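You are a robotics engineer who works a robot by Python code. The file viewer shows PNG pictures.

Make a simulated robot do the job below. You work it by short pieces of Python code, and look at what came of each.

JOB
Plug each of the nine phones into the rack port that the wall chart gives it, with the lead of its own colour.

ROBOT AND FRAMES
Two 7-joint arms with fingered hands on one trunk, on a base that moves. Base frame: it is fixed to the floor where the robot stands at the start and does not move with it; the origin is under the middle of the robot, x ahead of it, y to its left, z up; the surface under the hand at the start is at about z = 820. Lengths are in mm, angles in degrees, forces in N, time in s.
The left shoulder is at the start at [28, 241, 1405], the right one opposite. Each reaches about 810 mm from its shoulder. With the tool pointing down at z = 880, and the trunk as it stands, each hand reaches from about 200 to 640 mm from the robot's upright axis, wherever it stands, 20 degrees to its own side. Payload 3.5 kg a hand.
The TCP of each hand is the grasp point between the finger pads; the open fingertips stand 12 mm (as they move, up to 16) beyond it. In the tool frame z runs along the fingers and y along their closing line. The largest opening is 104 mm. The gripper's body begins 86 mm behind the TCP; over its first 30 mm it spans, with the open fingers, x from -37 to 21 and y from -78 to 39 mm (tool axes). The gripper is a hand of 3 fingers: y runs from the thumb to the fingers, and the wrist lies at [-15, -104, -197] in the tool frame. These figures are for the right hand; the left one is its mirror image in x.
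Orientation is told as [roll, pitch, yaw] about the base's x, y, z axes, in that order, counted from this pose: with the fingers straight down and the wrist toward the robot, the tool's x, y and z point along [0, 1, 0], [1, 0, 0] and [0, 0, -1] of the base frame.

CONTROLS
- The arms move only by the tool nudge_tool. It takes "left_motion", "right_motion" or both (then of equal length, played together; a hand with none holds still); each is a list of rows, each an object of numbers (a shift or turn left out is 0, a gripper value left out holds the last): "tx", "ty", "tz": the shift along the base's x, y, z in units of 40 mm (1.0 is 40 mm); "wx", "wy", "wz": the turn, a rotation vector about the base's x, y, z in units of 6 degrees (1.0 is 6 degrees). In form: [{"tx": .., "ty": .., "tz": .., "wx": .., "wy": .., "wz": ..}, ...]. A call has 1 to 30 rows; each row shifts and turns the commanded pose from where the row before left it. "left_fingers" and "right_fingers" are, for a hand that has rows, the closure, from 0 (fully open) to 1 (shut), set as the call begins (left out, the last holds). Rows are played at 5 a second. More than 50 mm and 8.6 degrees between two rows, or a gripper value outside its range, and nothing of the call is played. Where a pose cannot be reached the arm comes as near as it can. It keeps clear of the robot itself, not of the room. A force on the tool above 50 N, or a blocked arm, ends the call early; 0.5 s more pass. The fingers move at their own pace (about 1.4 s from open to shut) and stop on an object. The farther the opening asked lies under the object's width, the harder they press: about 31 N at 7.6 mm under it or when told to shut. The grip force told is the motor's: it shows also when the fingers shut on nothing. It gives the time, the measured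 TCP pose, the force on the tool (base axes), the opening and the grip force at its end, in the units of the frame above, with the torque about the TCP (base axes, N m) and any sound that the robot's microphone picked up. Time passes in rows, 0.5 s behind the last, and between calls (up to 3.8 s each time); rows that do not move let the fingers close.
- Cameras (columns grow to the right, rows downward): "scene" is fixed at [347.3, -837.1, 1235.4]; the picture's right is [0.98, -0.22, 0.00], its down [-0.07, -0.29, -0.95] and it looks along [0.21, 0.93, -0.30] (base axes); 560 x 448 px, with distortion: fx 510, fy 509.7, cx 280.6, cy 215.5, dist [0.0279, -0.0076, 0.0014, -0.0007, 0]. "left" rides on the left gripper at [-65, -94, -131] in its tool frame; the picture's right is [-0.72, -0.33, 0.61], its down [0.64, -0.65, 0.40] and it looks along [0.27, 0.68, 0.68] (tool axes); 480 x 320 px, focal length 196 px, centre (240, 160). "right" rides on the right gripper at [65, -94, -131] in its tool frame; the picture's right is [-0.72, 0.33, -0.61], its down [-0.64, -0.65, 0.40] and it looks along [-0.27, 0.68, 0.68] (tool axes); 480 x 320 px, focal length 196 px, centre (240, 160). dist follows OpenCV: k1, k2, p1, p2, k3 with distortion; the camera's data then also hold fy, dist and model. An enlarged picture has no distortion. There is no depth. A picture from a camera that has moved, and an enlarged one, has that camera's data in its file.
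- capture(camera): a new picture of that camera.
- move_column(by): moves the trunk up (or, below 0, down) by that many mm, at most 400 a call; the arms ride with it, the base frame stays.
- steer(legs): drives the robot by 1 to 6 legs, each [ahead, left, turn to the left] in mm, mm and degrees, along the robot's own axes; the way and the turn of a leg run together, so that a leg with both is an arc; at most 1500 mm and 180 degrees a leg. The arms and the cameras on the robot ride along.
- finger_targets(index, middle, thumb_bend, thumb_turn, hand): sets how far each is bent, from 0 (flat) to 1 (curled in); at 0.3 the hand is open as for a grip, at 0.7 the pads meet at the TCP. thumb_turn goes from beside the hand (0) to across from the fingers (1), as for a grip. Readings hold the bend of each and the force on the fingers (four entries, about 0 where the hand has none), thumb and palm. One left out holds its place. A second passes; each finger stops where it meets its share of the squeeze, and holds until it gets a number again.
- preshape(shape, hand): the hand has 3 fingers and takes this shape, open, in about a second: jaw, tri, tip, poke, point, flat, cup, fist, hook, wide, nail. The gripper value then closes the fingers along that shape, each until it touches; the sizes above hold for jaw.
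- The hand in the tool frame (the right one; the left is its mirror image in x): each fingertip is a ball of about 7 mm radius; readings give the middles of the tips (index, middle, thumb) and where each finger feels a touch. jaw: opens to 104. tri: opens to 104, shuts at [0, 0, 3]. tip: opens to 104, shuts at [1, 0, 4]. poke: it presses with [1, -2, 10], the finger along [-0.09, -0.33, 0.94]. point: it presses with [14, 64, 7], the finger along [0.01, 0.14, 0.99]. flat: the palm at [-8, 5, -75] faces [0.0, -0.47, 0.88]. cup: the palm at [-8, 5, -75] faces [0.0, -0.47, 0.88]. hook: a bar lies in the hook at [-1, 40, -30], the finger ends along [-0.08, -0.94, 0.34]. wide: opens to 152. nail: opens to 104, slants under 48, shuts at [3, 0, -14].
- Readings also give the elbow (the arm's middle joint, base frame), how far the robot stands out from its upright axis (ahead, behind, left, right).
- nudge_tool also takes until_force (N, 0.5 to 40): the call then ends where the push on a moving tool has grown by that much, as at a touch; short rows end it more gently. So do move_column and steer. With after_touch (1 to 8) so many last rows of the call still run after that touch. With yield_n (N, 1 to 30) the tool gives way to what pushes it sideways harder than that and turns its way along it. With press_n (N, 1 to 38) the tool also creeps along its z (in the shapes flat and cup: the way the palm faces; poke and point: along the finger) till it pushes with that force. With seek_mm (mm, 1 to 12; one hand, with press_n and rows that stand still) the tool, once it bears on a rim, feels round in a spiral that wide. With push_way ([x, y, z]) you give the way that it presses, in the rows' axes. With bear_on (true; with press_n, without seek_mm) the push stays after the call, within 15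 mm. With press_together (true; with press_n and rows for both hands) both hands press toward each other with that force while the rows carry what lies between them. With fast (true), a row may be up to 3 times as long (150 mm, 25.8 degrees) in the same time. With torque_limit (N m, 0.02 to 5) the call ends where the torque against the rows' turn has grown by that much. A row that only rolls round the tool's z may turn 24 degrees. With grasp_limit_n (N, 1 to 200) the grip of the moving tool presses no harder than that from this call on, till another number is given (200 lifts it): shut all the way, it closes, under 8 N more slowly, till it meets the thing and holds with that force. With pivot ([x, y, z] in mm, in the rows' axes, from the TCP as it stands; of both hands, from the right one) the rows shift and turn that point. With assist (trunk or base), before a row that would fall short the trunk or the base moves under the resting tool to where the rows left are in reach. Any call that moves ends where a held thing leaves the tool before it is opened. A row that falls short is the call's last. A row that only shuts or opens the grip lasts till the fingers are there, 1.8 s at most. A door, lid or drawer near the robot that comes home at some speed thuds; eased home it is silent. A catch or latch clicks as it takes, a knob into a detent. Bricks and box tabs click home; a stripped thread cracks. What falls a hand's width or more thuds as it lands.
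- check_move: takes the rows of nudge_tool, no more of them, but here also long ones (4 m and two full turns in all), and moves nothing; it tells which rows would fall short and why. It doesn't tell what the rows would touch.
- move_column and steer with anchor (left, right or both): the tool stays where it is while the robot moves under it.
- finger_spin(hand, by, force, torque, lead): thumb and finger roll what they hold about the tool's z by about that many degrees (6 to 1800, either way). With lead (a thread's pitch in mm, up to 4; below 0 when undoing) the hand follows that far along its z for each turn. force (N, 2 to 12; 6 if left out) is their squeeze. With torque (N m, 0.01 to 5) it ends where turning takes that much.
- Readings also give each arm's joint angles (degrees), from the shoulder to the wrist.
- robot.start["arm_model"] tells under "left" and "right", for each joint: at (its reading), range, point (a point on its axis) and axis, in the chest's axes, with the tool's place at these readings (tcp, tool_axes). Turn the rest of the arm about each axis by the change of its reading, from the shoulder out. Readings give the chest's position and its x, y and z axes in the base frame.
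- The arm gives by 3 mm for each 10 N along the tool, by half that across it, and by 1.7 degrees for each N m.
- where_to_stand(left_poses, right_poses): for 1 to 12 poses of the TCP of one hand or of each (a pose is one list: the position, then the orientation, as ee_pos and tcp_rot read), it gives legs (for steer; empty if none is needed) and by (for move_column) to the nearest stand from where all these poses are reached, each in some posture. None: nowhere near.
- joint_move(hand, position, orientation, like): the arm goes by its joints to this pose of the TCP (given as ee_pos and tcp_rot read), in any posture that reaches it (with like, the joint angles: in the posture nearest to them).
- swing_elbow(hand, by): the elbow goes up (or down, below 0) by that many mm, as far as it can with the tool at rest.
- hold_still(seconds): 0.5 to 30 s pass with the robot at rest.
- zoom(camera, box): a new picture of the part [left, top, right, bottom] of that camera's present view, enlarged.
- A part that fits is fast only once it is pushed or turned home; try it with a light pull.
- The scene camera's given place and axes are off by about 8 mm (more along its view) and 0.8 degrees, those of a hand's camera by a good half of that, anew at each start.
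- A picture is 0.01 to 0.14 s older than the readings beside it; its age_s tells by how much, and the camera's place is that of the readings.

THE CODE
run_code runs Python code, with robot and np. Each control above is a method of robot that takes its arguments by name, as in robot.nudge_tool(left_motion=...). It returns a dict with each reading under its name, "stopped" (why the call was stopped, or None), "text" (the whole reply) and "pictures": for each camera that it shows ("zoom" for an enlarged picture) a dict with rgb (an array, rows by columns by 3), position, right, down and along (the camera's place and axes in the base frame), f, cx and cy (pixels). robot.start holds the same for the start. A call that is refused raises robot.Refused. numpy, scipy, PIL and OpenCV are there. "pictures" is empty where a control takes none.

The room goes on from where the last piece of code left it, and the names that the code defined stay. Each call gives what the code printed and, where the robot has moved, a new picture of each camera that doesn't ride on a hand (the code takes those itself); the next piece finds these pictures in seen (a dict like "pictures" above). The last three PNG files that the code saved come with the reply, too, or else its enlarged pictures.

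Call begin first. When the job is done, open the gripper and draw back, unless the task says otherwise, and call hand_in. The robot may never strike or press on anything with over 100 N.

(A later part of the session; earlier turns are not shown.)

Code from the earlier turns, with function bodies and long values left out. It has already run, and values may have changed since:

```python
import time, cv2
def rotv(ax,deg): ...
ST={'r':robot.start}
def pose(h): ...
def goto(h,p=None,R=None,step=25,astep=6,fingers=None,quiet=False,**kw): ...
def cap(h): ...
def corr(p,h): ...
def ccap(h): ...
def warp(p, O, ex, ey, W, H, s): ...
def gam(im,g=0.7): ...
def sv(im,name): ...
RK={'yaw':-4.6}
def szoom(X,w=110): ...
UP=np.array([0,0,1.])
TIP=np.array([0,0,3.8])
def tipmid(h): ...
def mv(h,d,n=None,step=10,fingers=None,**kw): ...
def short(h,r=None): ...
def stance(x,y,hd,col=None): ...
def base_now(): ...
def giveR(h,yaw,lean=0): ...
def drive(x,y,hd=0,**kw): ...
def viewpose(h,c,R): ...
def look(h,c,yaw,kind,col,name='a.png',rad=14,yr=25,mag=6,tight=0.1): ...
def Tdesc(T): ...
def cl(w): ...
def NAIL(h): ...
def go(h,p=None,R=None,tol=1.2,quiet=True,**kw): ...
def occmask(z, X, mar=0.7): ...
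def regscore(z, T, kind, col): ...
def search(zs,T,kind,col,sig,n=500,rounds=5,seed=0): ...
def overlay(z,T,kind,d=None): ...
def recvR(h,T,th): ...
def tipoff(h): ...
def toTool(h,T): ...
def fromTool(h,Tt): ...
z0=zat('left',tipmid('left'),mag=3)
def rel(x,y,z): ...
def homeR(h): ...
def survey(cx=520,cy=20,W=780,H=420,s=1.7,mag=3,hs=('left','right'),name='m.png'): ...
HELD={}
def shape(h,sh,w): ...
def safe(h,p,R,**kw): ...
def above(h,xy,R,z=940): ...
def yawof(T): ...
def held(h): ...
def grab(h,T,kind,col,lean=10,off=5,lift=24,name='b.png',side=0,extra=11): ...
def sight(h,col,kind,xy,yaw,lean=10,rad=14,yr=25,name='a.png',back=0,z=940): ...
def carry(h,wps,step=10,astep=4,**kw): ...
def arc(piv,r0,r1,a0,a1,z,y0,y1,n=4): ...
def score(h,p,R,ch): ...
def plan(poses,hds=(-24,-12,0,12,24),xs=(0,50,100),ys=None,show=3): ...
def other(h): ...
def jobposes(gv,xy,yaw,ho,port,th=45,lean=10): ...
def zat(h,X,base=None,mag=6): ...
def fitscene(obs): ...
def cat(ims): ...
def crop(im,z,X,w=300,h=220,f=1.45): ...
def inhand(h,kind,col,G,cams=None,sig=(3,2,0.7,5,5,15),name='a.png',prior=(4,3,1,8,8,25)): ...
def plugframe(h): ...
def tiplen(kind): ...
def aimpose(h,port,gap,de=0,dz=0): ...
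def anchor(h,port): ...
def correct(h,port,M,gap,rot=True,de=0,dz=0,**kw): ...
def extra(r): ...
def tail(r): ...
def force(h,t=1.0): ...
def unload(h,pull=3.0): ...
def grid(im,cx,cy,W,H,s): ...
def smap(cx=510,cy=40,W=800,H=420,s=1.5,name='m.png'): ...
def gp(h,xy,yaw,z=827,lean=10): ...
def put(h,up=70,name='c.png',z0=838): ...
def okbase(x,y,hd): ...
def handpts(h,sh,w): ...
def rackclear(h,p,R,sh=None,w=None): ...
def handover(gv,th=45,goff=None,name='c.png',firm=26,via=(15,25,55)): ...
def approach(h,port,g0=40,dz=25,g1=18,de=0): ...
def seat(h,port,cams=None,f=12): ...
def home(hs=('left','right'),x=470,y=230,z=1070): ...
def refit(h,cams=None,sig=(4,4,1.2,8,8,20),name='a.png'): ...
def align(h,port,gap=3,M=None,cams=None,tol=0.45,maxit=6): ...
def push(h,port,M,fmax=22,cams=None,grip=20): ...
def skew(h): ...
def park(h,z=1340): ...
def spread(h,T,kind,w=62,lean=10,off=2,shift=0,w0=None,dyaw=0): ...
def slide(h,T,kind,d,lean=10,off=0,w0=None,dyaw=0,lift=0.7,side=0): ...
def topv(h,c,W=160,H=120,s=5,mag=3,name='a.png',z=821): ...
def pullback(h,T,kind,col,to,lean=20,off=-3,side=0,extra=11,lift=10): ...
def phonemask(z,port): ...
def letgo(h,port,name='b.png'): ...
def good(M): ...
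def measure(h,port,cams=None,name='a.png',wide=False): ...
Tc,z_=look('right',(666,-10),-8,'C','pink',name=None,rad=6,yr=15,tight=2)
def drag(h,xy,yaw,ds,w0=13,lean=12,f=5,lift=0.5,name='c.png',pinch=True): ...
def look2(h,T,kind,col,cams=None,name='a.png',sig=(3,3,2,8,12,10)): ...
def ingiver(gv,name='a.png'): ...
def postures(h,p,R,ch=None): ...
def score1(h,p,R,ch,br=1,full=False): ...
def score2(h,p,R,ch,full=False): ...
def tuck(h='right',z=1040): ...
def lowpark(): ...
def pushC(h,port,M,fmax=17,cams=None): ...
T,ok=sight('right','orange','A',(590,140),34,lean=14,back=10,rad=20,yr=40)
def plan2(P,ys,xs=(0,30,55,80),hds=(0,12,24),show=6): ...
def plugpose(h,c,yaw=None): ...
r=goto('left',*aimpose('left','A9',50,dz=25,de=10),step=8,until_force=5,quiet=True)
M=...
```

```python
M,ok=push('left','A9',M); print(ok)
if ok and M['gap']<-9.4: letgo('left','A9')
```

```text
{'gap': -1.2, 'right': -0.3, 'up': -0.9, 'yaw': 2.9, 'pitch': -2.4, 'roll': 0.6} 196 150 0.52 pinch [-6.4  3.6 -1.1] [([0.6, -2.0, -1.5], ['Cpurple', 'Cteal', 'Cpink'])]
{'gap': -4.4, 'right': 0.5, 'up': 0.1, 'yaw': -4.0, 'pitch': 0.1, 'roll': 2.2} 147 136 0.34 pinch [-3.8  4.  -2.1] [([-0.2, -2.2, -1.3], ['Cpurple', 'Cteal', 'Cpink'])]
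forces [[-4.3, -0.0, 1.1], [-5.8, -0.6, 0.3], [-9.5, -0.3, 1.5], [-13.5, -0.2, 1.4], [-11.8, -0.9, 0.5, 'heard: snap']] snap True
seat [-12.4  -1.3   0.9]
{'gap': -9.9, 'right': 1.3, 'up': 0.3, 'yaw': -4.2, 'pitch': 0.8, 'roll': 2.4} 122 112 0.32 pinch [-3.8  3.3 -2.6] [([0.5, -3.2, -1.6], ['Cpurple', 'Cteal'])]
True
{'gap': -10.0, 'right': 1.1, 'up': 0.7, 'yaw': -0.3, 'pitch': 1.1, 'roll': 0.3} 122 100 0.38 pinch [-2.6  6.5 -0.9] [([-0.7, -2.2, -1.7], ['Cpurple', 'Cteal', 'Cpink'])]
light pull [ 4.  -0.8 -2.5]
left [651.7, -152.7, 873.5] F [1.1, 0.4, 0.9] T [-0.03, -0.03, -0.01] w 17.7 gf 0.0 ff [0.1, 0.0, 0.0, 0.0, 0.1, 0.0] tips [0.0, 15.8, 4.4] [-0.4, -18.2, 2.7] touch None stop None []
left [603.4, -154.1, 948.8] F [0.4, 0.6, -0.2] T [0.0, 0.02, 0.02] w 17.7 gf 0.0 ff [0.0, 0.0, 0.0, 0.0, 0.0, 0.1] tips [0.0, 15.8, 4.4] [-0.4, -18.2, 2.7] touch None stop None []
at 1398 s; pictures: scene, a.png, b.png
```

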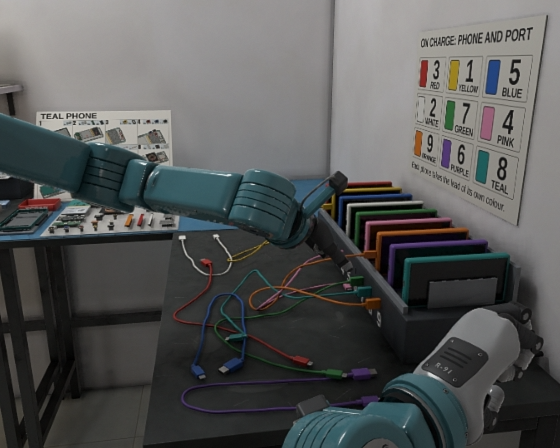

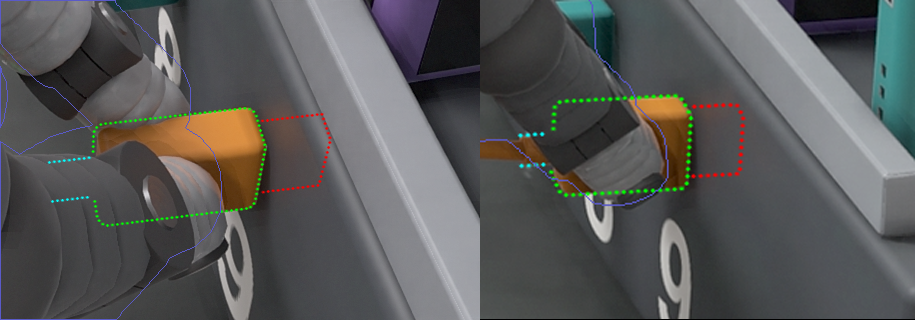

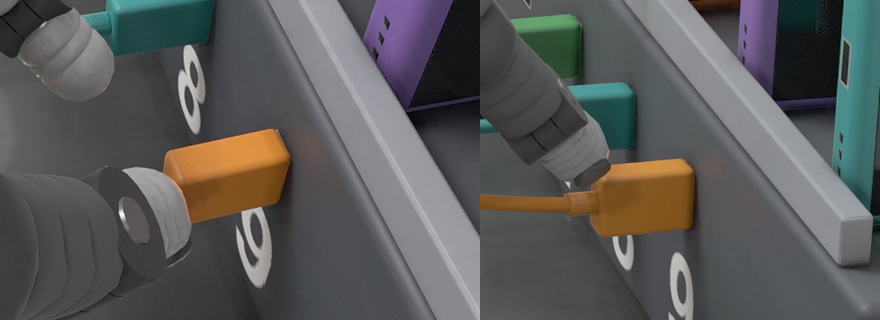

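```python
home(('left',)); smap(); tuck(); drive(60,-170,0); home(('right',))
safe('right',np.array([520,-60,1010.]),giveR('right',-20,10),tol=None,step=30)
topv('right',(540,-20),W=400,H=300,s=3.2,mag=1,name='a.png')
zs=zat('left',np.array([540,-40,830.]),mag=1.8); sv(cv2.resize(gam(zs['rgb']),None,fx=2,fy=2,interpolation=cv2.INTER_CUBIC),'b.png')
```

```text
tuck [ 470.9 -502.6 1039.8] [ 470.631 -504.15  1040.   ] elbow rel [ 217. -430. 1024.] [514.0, 240.0, 578.0, 500.0]
base [  58.802 -173.063    0.489] [56.3, -173.5, 0.4] [514.0, 240.0, 578.0, 500.0]
at 1412 s; pictures: scene, m.png, a.png, b.png
```

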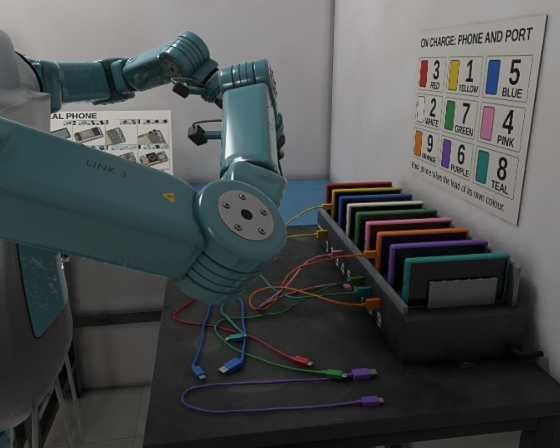

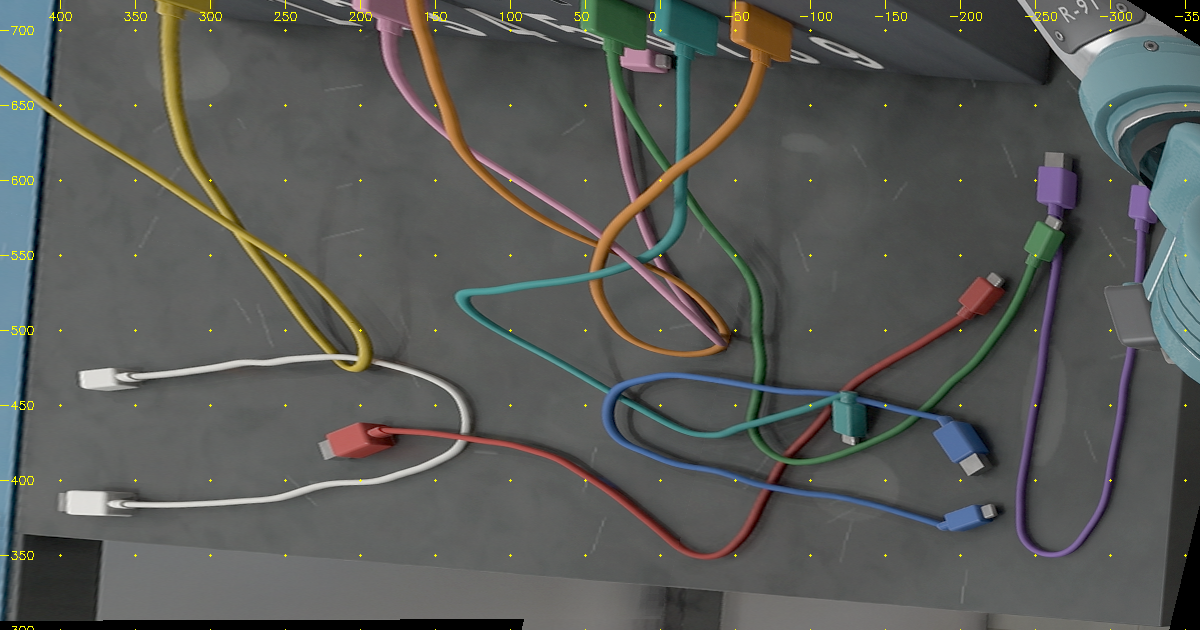

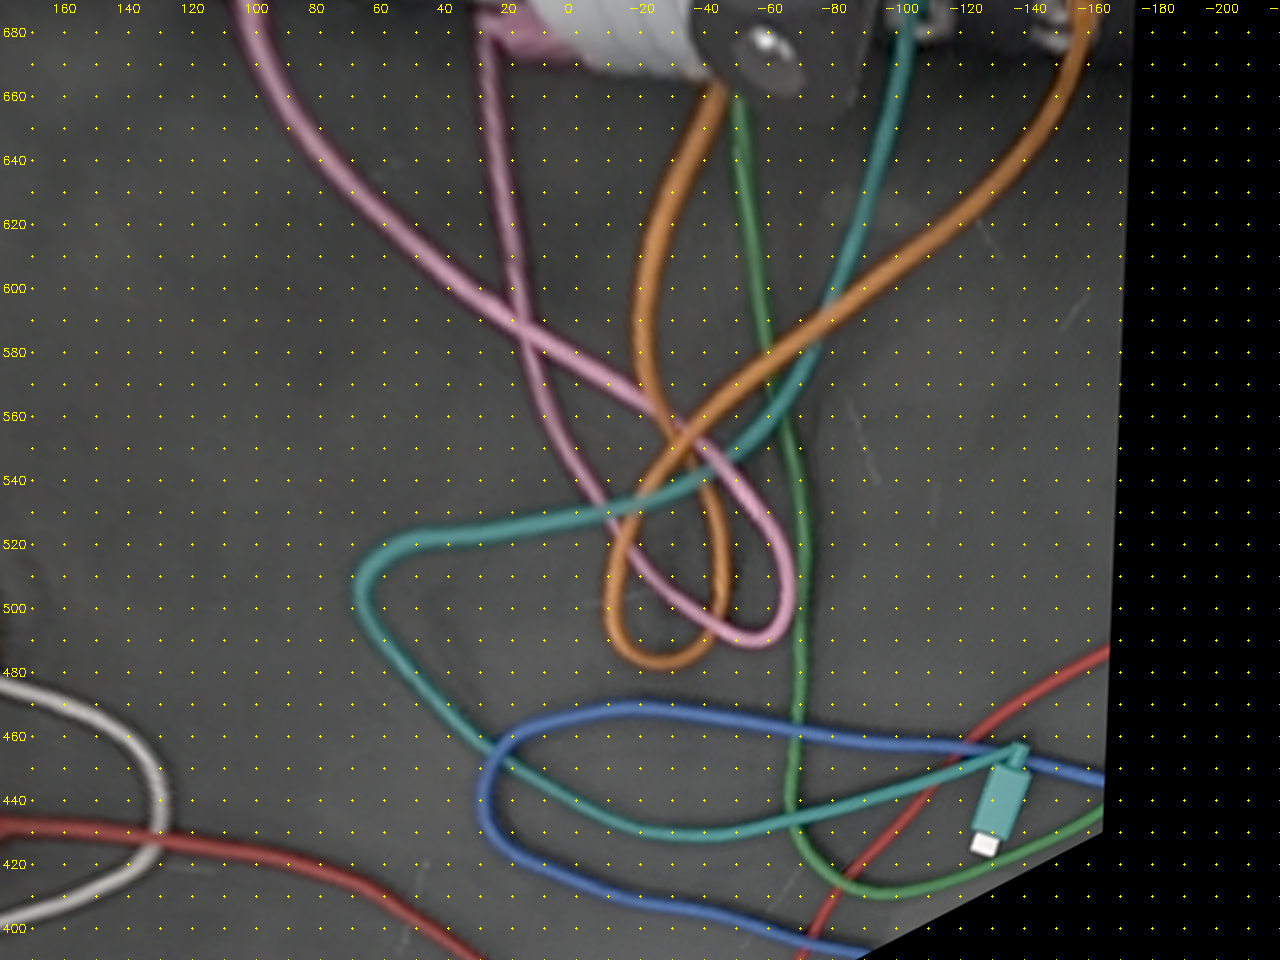

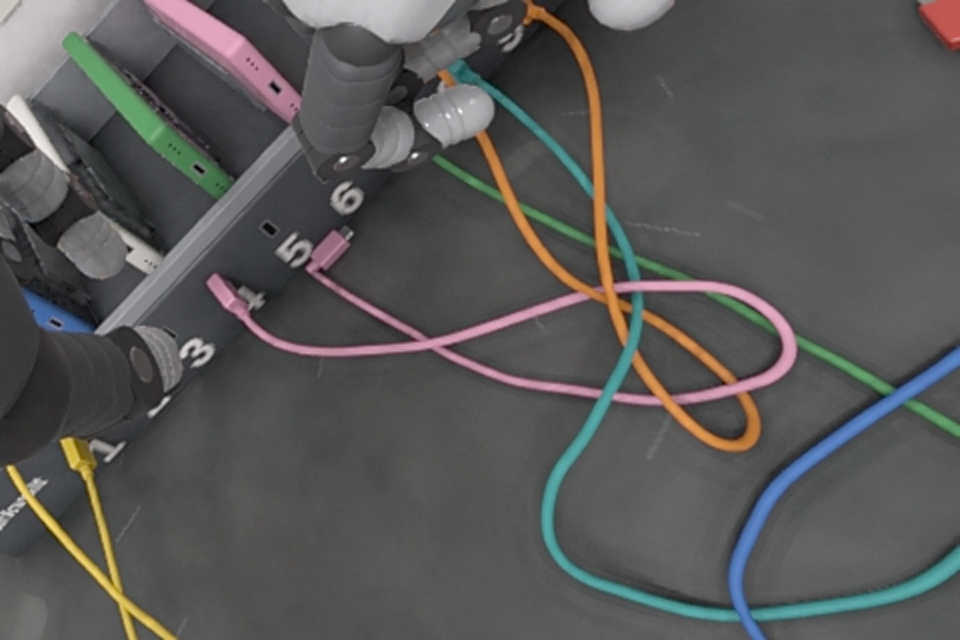

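```python
R=giveR('right',-3,18); pd=np.array([650,24,828.])-R@TIP; print(rackclear('right',pd,R,'tip',15))
P=[('right',pd,R),gp('right',(618,20),-10,lean=14),gp('right',(582,120),40,lean=14)]
st=plan(P,hds=(0,12,24),show=3); home(('right',)); drive(*st)
shape('right','tip',14); safe('right',np.array([605,20,985.]),R,tol=None,step=30); safe('right',np.array([625,30,905.]),R,tol=None)
topv('right',(630,20),W=160,H=130,s=6,mag=1.8,name='b.png')
```

```text
25.1
(np.float64(36.2), 100, 25, 12, [51.0, 48.0, 41.0])
(np.float64(35.9), 100, 50, 12, [49.0, 46.0, 45.0])
(np.float64(35.7), 100, 75, 12, [48.0, 45.0, 49.0])
base [97.351 22.66  12.144] [95.0, 26.7, 12.1] [527.0, 240.0, 578.0, 531.0]
at 1426 s; pictures: scene, b.png
```

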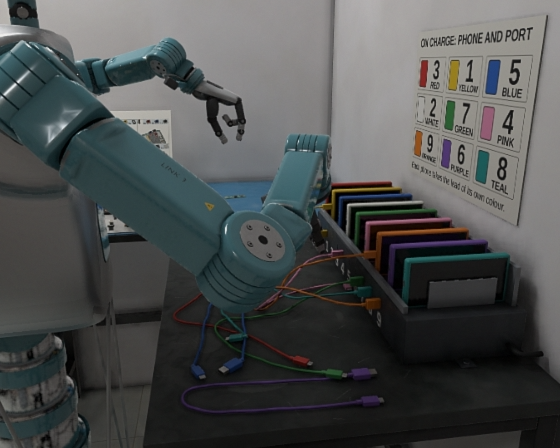

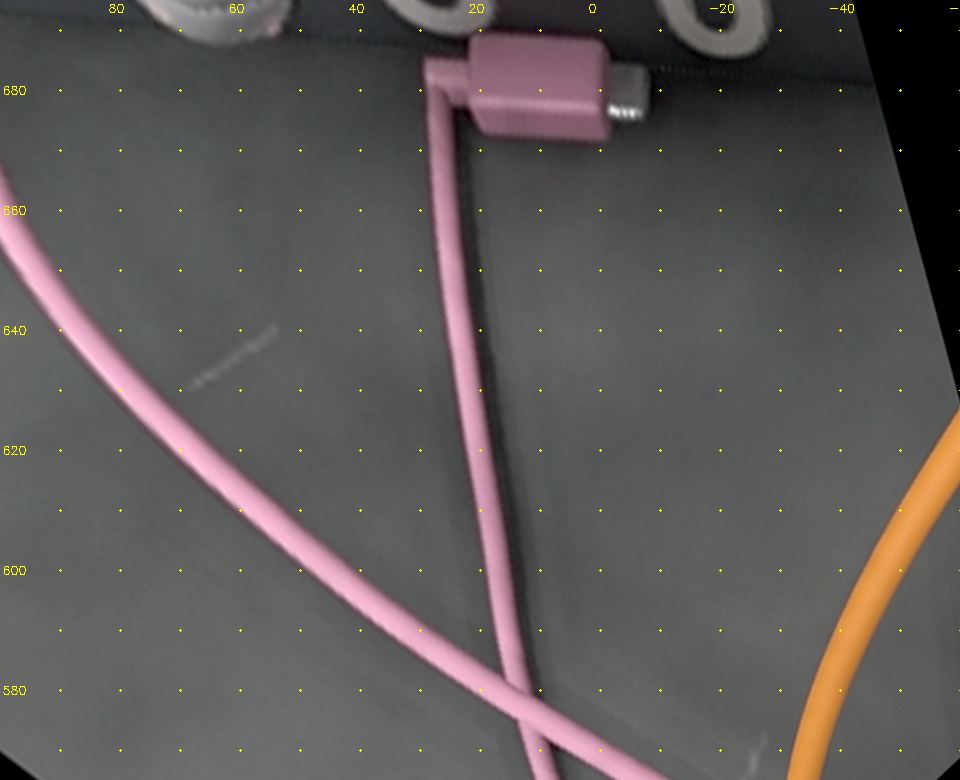

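```python
drag('right',(661,24.5),2,[(-68,-4)],lean=18,w0=14,f=6,lift=0.0)
safe('right',np.array([600,25,895.]),giveR('right',-3,14),tol=None); topv('right',(620,20),W=160,H=130,s=6,mag=1.6,name='b.png')
```

```text
rack clear 12.6
right [659.8, 28.9, 832.2] F [-0.6, -1.4, 1.0] T [-0.02, 0.01, 0.04] w 0.1 gf 2.8 ff [0.0, 0.1, 0.0, 0.0, 0.0, 0.1] tips [2.2, 2.9, 4.5] [-1.2, -4.1, 4.5] touch None stop None []
drag at z 829.5
at 1443 s; pictures: scene, c.png, b.png
```

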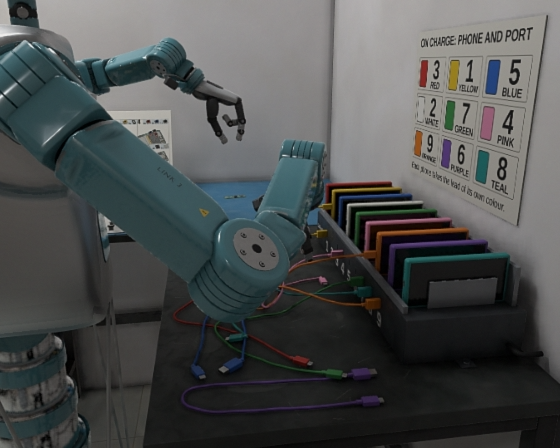

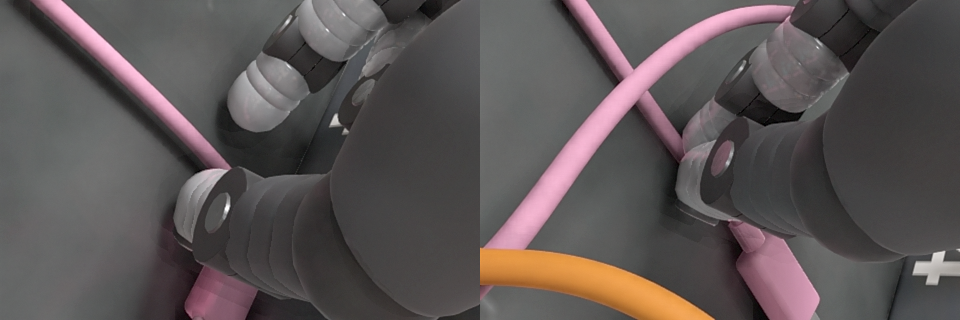

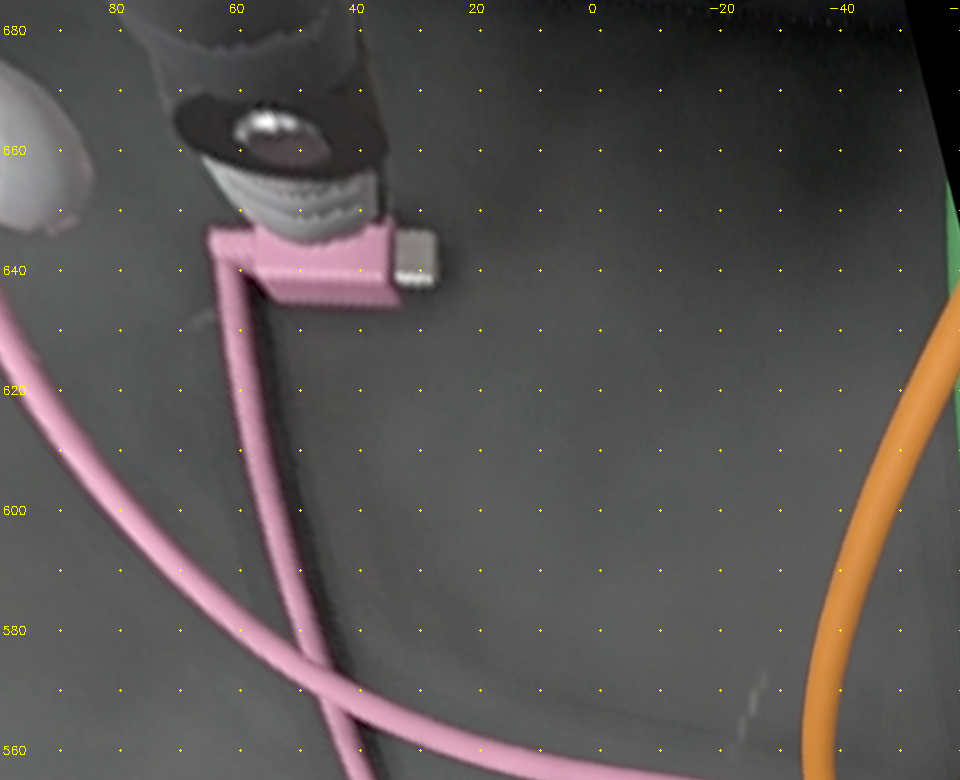

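```python
for ln in (10,16):
    _,p,R=gp('right',(641,44),-90,lean=ln); print(ln,rackclear('right',p,R,'nail',23),score('right',p,R,stance(*base_now())))
mv('right',[-10,0,90],step=25); R=giveR('right',-90,10); safe('right',np.array([610,50,985.]),R,tol=None,step=30)
vp=viewpose('right',np.array([641,44,822.5]),R)+[-15,0,35]; print(vp,rackclear('right',vp,R)); safe('right',vp,R,tol=None)
T,z_=look('right',(641,44),-90,'C','pink',name=None,tight=2); print(Tdesc(T),z_['info']); sv(np.hstack([overlay(z_,T,'C'),gam(zat('right',T[0],mag=2)['rgb'])]),'a.png')
```

```text
10 -11.0 35.183438070096756
16 -10.8 30.72237118807317
  OFF by [ 2.   3.7 -4.5] 0.41231051330800245 
Traceback (most recent call last):
  File "code155", line 3, in <module>
    mv('right',[-10,0,90],step=25); R=giveR('right',-90,10); safe('right',np.array([610,50,985.]),R,tol=None,step=30)
                                                             ~~~~^^^^^^^^^^^^^^^^^^^^^^^^^^^^^^^^^^^^^^^^^^^^^^^^^^^^
  File "code43", line 9, in safe
    return go(h,p,R,**kw)
  File "code33", line 15, in go
    if np.linalg.norm(p0-p)>6 or ea>2: print('  OFF by',p0-p,ea,tail(r)); raise RuntimeError('off')
                                                                          ^^^^^^^^^^^^^^^^^^^^^^^^^
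RuntimeError: off
at 1448 s; pictures: scene
```

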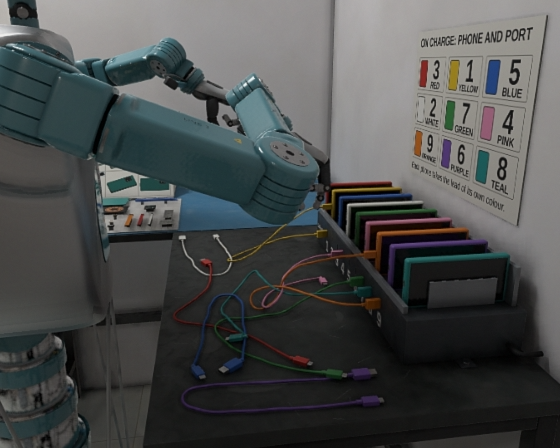

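```python
go('right',np.array([560,20,1000.]),giveR('right',-20,10),tol=None)
a=topv('right',(570,40),W=220,H=240,s=3.2,mag=1.3,name=None); b=topv('left',(570,40),W=220,H=240,s=3.2,mag=2,name=None); sv(np.hstack([a,b]),'a.png'); print(ccap('right')['position'],ccap('left')['position'])
sv(gam(szoom(np.array([560,20,850.]),120)['rgb'],0.6),'b.png')
```

```text
[ 449.483  -33.944 1113.89 ] [ 392.369  284.866 1185.277]
at 1451 s; pictures: scene, a.png, b.png
```

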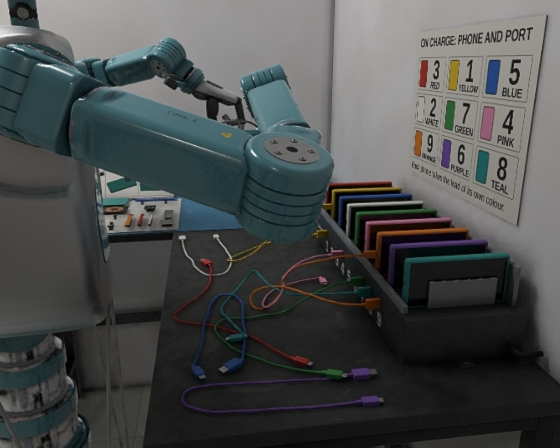

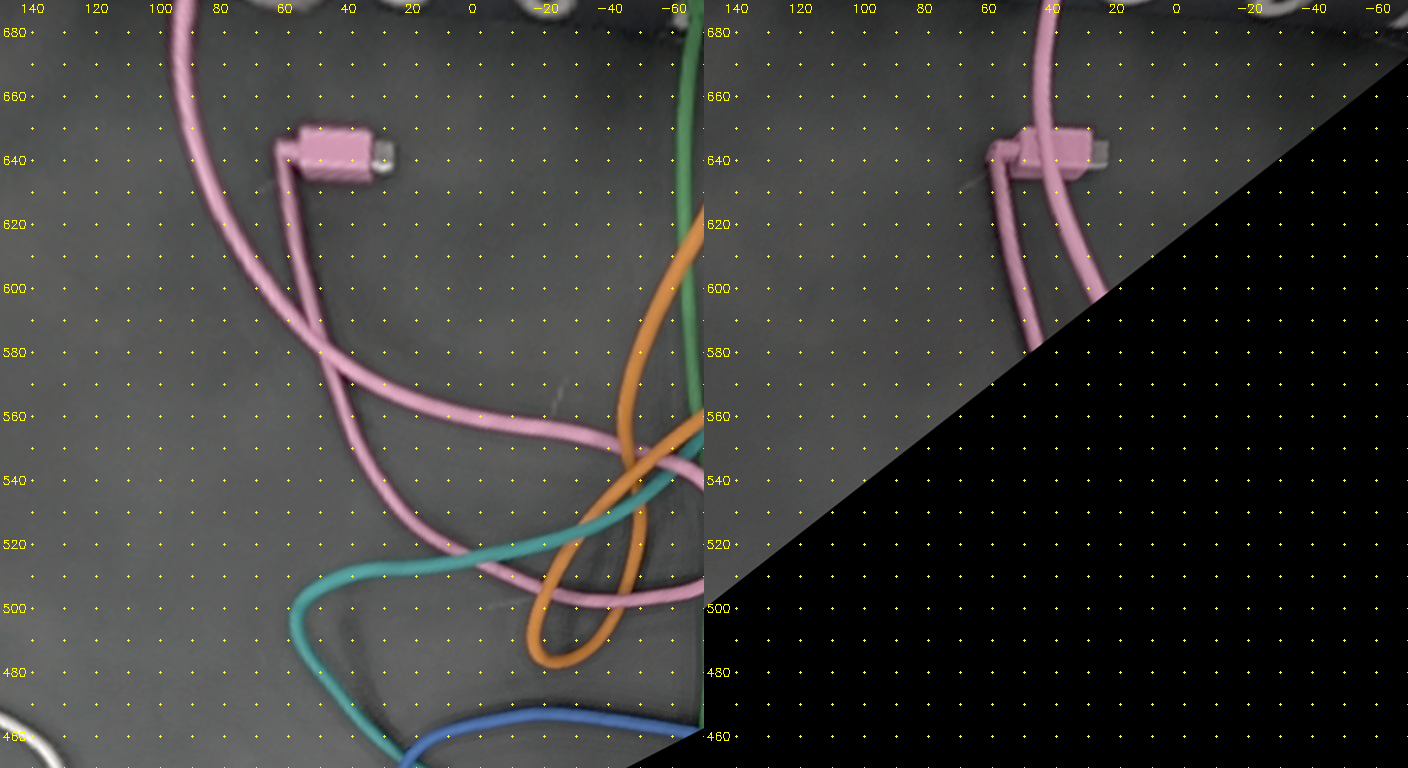

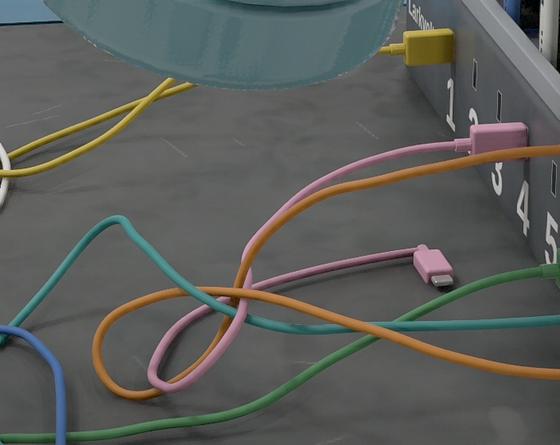

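```python
home(('right',))
R=giveR('left',90,-38); ch=stance(*base_now())
for c in [(610,105,834),(610,42,828),(578,115,828)]:
    p=np.array(c,float)-R@TIP; print(c,round(score('left',p,R,ch)),rackclear('left',p,R,'tip',0))
st=plan([('left',np.array(c,float)-R@TIP,R) for c in [(610,42,828),(578,115,828),(590,110,930)]],hds=(-12,0,12),show=3)
```

```text
(610, 105, 834) 51 41.9
(610, 42, 828) 42 36.7
(578, 115, 828) 47 74.6
(np.float64(39.1), 50, 100, 0, [42.0, 49.0, 40.0])
(np.float64(39.0), 0, 50, 0, [43.0, 58.0, 51.0])
(np.float64(39.0), 0, 25, 0, [47.0, 60.0, 51.0])
at 1453 s; pictures: scene
```

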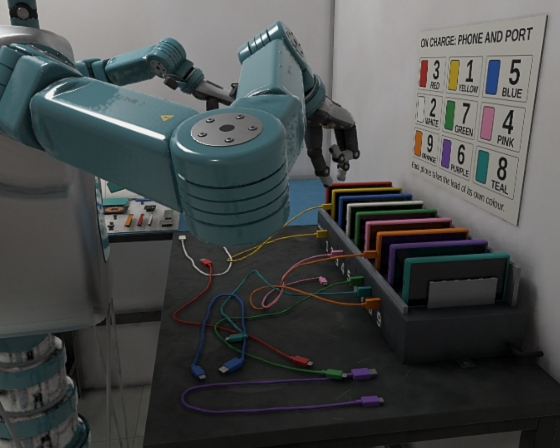

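```python
h='left'; R=giveR('left',90,-38); shape(h,'tip',0.5)
at=lambda c:np.array(c,float)-R@tipoff(h)
safe(h,at((590,115,960)),R,tol=None,step=30); safe(h,at((608,108,850)),R,tol=None,step=15); go(h,at((610,100,838)),R)
r=goto(h,at((612,43,838)),R,step=5,until_force=3,quiet=True); print(r['stopped'],tipmid(h))
r=mv(h,[0,0,-14],n=10,until_force=2); print(tipmid(h),ST['r']['left_touch']); mv(h,[0,0,0.3],n=1)
z0=zat(h,tipmid(h),mag=3); sv(cat([gam(z0['rgb']),cv2.resize(gam(szoom(tipmid(h),80)['rgb'],0.6),(400,320))]),'a.png')
```

```text
None [612.598  46.078 840.99 ]
Traceback (most recent call last):
  File "code158", line 5, in <module>
    r=mv(h,[0,0,-14],n=10,until_force=2); print(tipmid(h),ST['r']['left_touch']); mv(h,[0,0,0.3],n=1)
                                                          ~~~~~~~^^^^^^^^^^^^^^
KeyError: 'left_touch'
at 1466 s; pictures: scene
```

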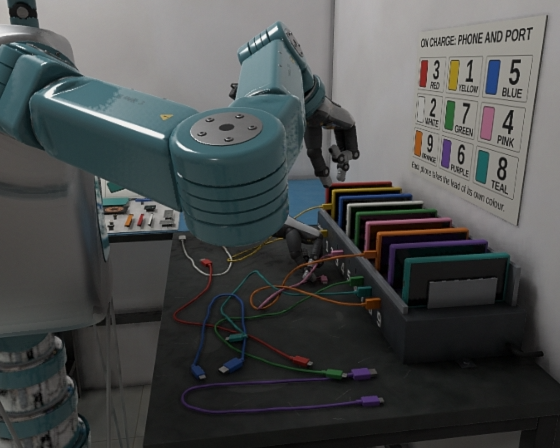

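```python
print(tipmid(h),r['stopped']); short(h)
z0=zat(h,tipmid(h),mag=3); sv(cat([gam(z0['rgb']),cv2.resize(gam(szoom(tipmid(h),80)['rgb'],0.6),(400,320))]),'a.png')
```

```text
[612.002  44.447 832.839] stopped in row 8 (left hand): the force on the tool changed by as much as was asked; the commanded pose now lies on the row's line, as far along as the tool got
left [615.6, 43.2, 832.8] F [-0.4, 0.0, -0.3] T [0.04, -0.04, -0.01] w 0.0 gf 16.8 ff [0.0, 0.0, 0.1, 0.0, 0.1, 0.0] tips [-3.7, -10.4, -0.4] [5.6, 3.2, -1.2] touch None stop stopped in row 8 (left hand): the force on the tool changed by as much as was asked; the commanded pose now lies on the row's line, as far along as the tool got []
at 1466 s; pictures: a.png
```

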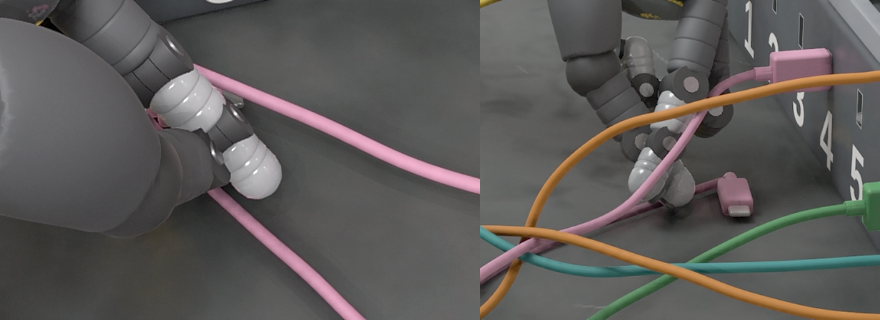

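```python
r=mv(h,[-2,28,0],step=4,until_force=4); print(r['stopped']); z0=zat(h,tipmid(h),mag=3); s0=szoom(tipmid(h),80)
r=mv(h,[-14,26,0],step=4,until_force=4); print(r['stopped']); r=mv(h,[-14,16,0],step=4,until_force=4); print(r['stopped'],tipmid(h))
z1=zat(h,tipmid(h),mag=3); s1=szoom(tipmid(h),80)
sv(np.vstack([cat([gam(a['rgb']),cv2.resize(gam(b['rgb'],0.6),(400,320))]) for a,b in ((z0,s0),(z1,s1))]),'a.png')
```

```text
None
None
None [581.747 115.378 835.286]
at 1472 s; pictures: scene, a.png
```

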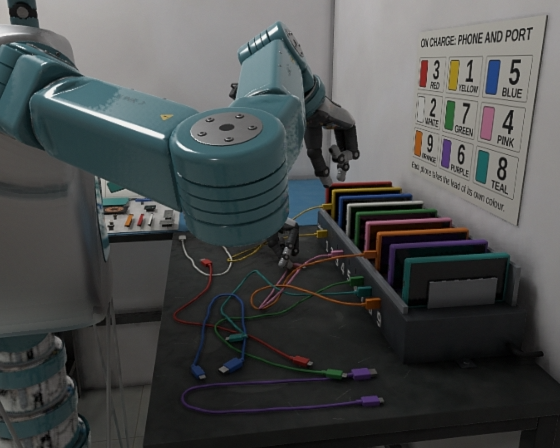

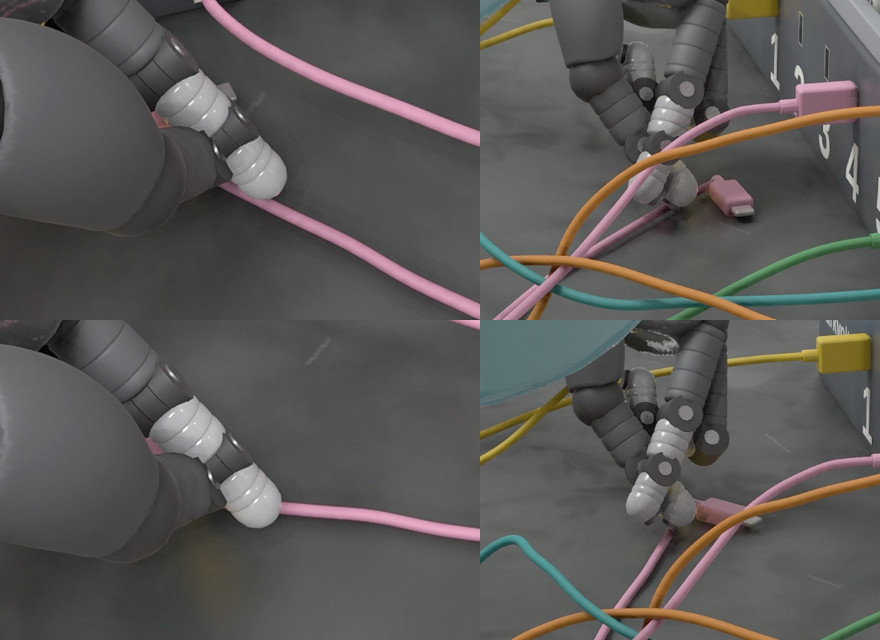

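```python
mv(h,[0,-4,1],n=1); mv(h,[0,-6,30],step=8); mv(h,[-5,0,60],step=20,fingers=cl(24)); short(h)
topv('left',(580,90),W=220,H=200,s=4,mag=1.4,name='a.png'); home(('left',)); park('right'); smap()
```

```text
left [580.5, 104.8, 925.2] F [0.2, 0.4, -0.3] T [-0.01, -0.03, 0.0] w 23.3 gf 0.1 ff [0.0, 0.0, 0.1, 0.0, 0.0, 0.0] tips [-0.5, 18.8, 4.1] [0.0, -19.6, 3.2] touch None stop None []
elbow [462.1, -360.0, 1229.9]
at 1483 s; pictures: scene, a.png, m.png
```

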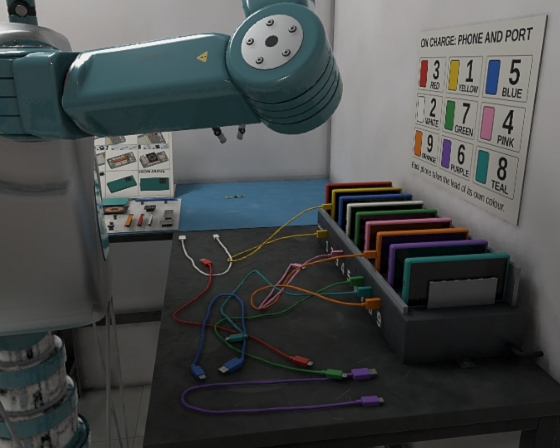

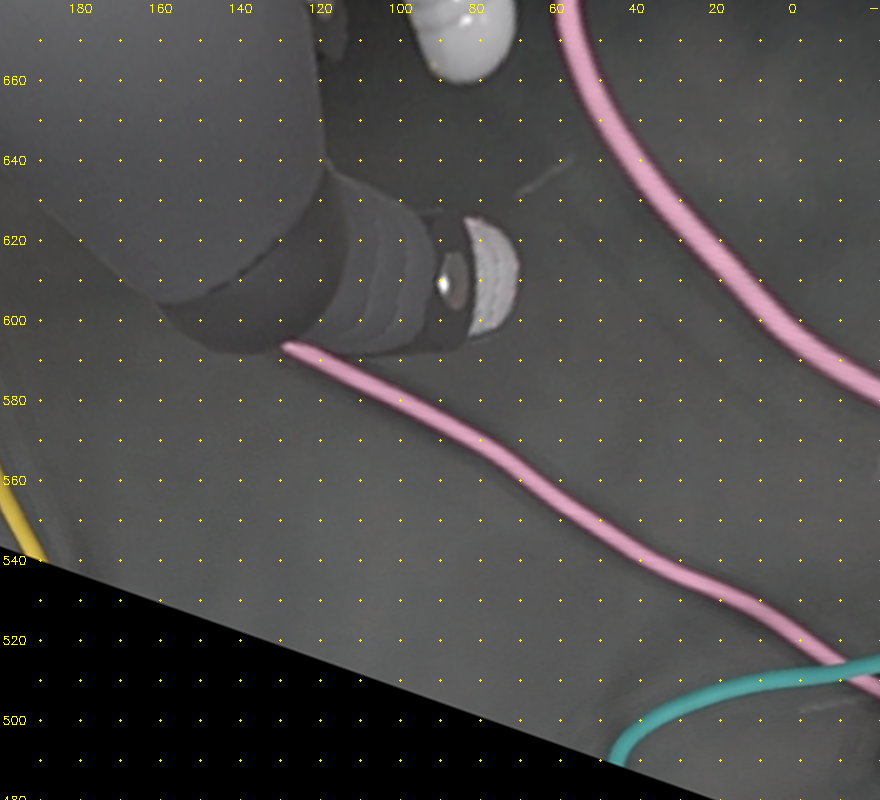

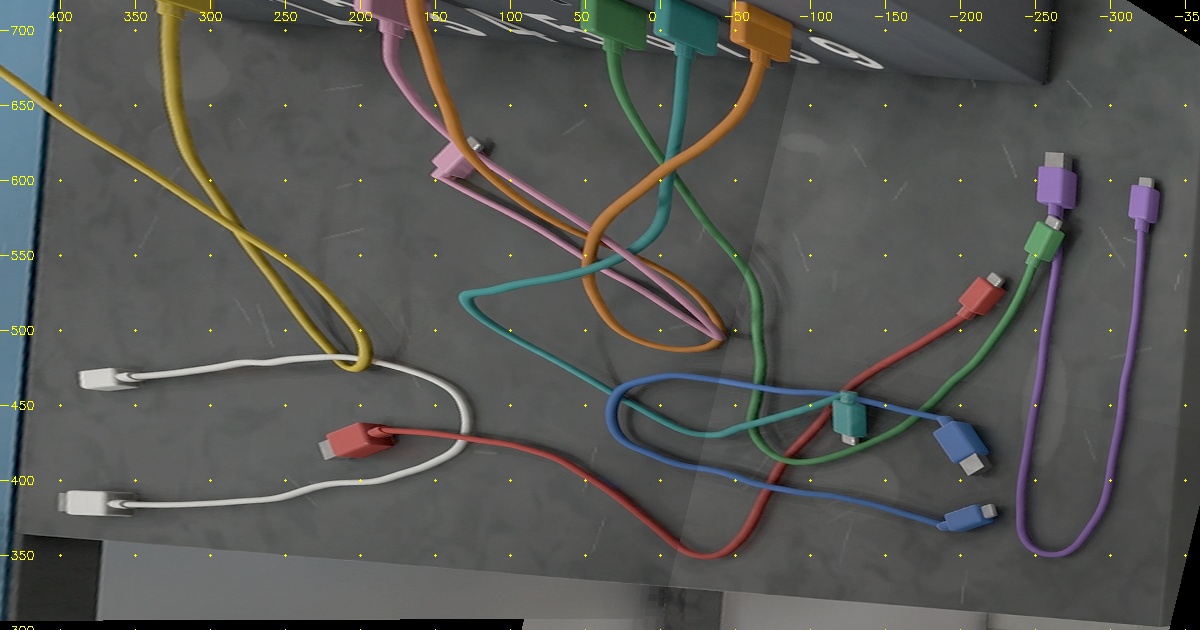

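```python
home(('right',))
zz=szoom(np.array([420,-190,823.]),80); im,_=warp(corr(zz,'scene'),[420,-170,823.],[0,-1,0],[-1,0,0],200,150,5); sv(gam(im,0.6),'a.png')
for yw in (-135,-115,-90):
    print(yw); plan([gp('right',(422,-200),yw),gp('right',(450,-130),yw+35,z=930)],hds=(-24,-12,0),xs=(-50,0,50),show=2)
```

```text
-135
(np.float64(29.0), -50, 125, -24, [34.0, 40.0])
(np.float64(27.3), -50, 100, -24, [33.0, 37.0])
-115
(np.float64(34.7), -50, 100, -24, [40.0, 42.0])
(np.float64(34.6), -50, 125, -24, [42.0, 46.0])
-90
(np.float64(36.7), -50, 50, -12, [40.0, 41.0])
(np.float64(36.7), -50, 25, -12, [41.0, 42.0])
at 1485 s; pictures: scene, a.png
```

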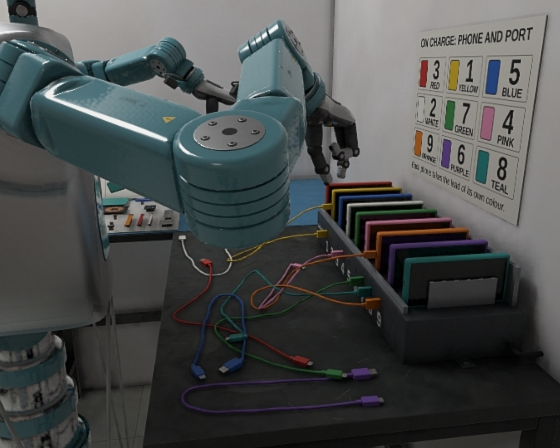

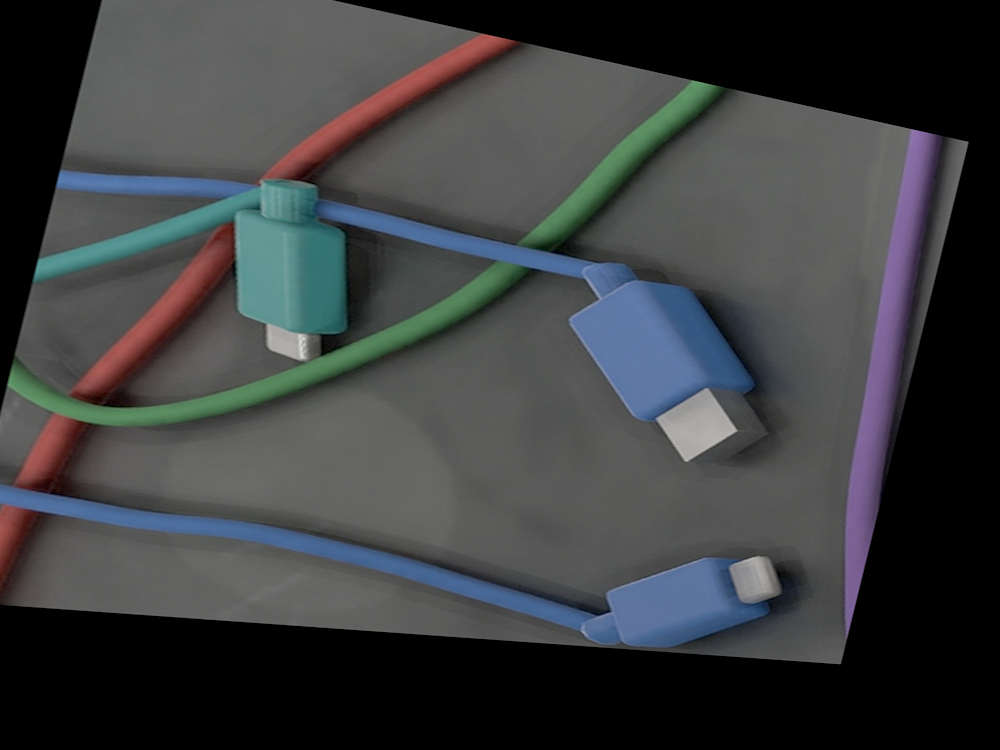

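```python
st=plan([gp('right',(421,-199),-147),gp('right',(421,-199),-147,z=875),gp('right',(450,-130),-100,z=950)],hds=(-40,-32,-24),xs=(-60,-30,0),show=4)
print(ST['r']['stands out'])
```

```text
(np.float64(24.4), -60, 125, -24, [30.0, 30.0, 39.0])
(np.float64(22.8), -60, 100, -24, [28.0, 29.0, 36.0])
(np.float64(22.5), -30, 125, -24, [31.0, 28.0, 41.0])
(np.float64(21.0), -30, 100, -24, [30.0, 26.0, 39.0])
[514.0, 240.0, 579.0, 575.0]
at 1485 s; pictures: none, as the robot has not moved
```

```python
drive(-50,100,-24)
T,ok=sight('right','blue','A',(421,-198),-145,z=950); print(ok); topv('right',(420,-180),W=160,H=130,s=5,mag=1.5,name='b.png')
```

```text
base [-49.697  97.797 -23.427] [-49.4, 97.5, -23.3] [514.0, 240.0, 580.0, 574.0]
blue A {'c': [424.0, -207.1, 823.0], 'yaw': -149.1, 'pitch_up': -2.1, 'roll': 0.1} 223 222 0.15
True
at 1492 s; pictures: scene, a.png, b.png
```

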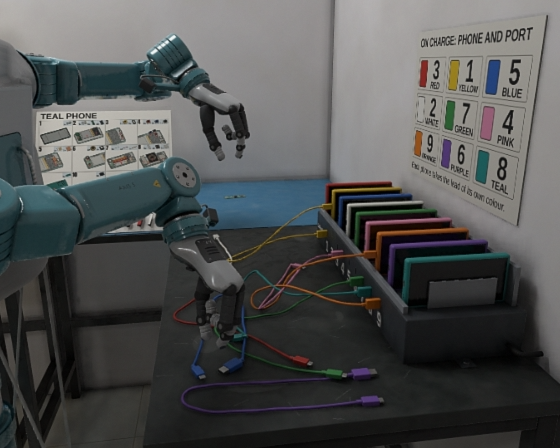

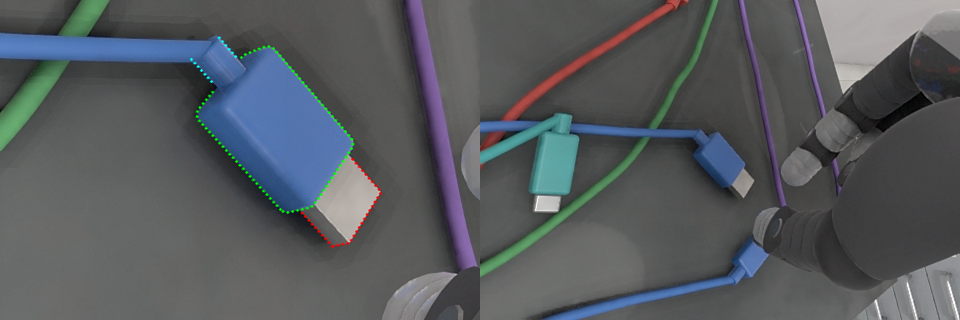

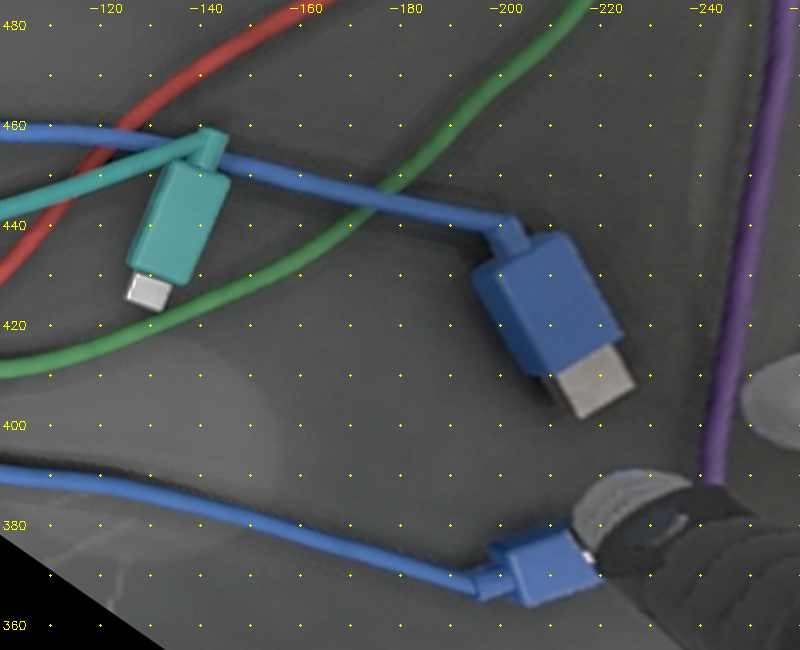

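```python
if grab('right',T,'A','blue',off=5.5,lift=14):
    ok=carry('right',[(450,-205,842,-125),(490,-192,850,-95),(505,-175,880,-75)]); print(ok)
    sv(np.hstack([gam(zat('right',tipmid('right'),mag=3)['rgb']),gam(cap('right')['rgb'])]),'a.png')
```

```text
tips at z 828.6 [[5.8, 16.1, -7.0], None, None] w 13.0
right [415.7, -213.8, 826.2] F [-1.0, -0.1, -0.6] T [0.04, 0.02, 0.01] w 12.1 gf 3.1 ff [3.2, 0.1, 0.0, 0.0, 3.1, 0.1] tips [2.5, 13.0, -14.0] [2.8, -15.6, -14.9] touch [[2.0, 7.1, -11.9], None, [3.1, -8.9, -15.1]] stop None []
right [509.2, -184.0, 870.7] F [0.0, 0.0, 0.1] T [-0.02, 0.03, 0.0] w 12.4 gf 3.5 ff [3.2, 0.0, 0.0, 0.0, 3.1, 0.0] tips [2.5, 13.0, -14.0] [2.8, -15.6, -14.9] touch [[3.5, 8.4, -13.5], None, [2.9, -7.6, -15.2]] stop None []
True
at 1507 s; pictures: scene, b.png, a.png
```

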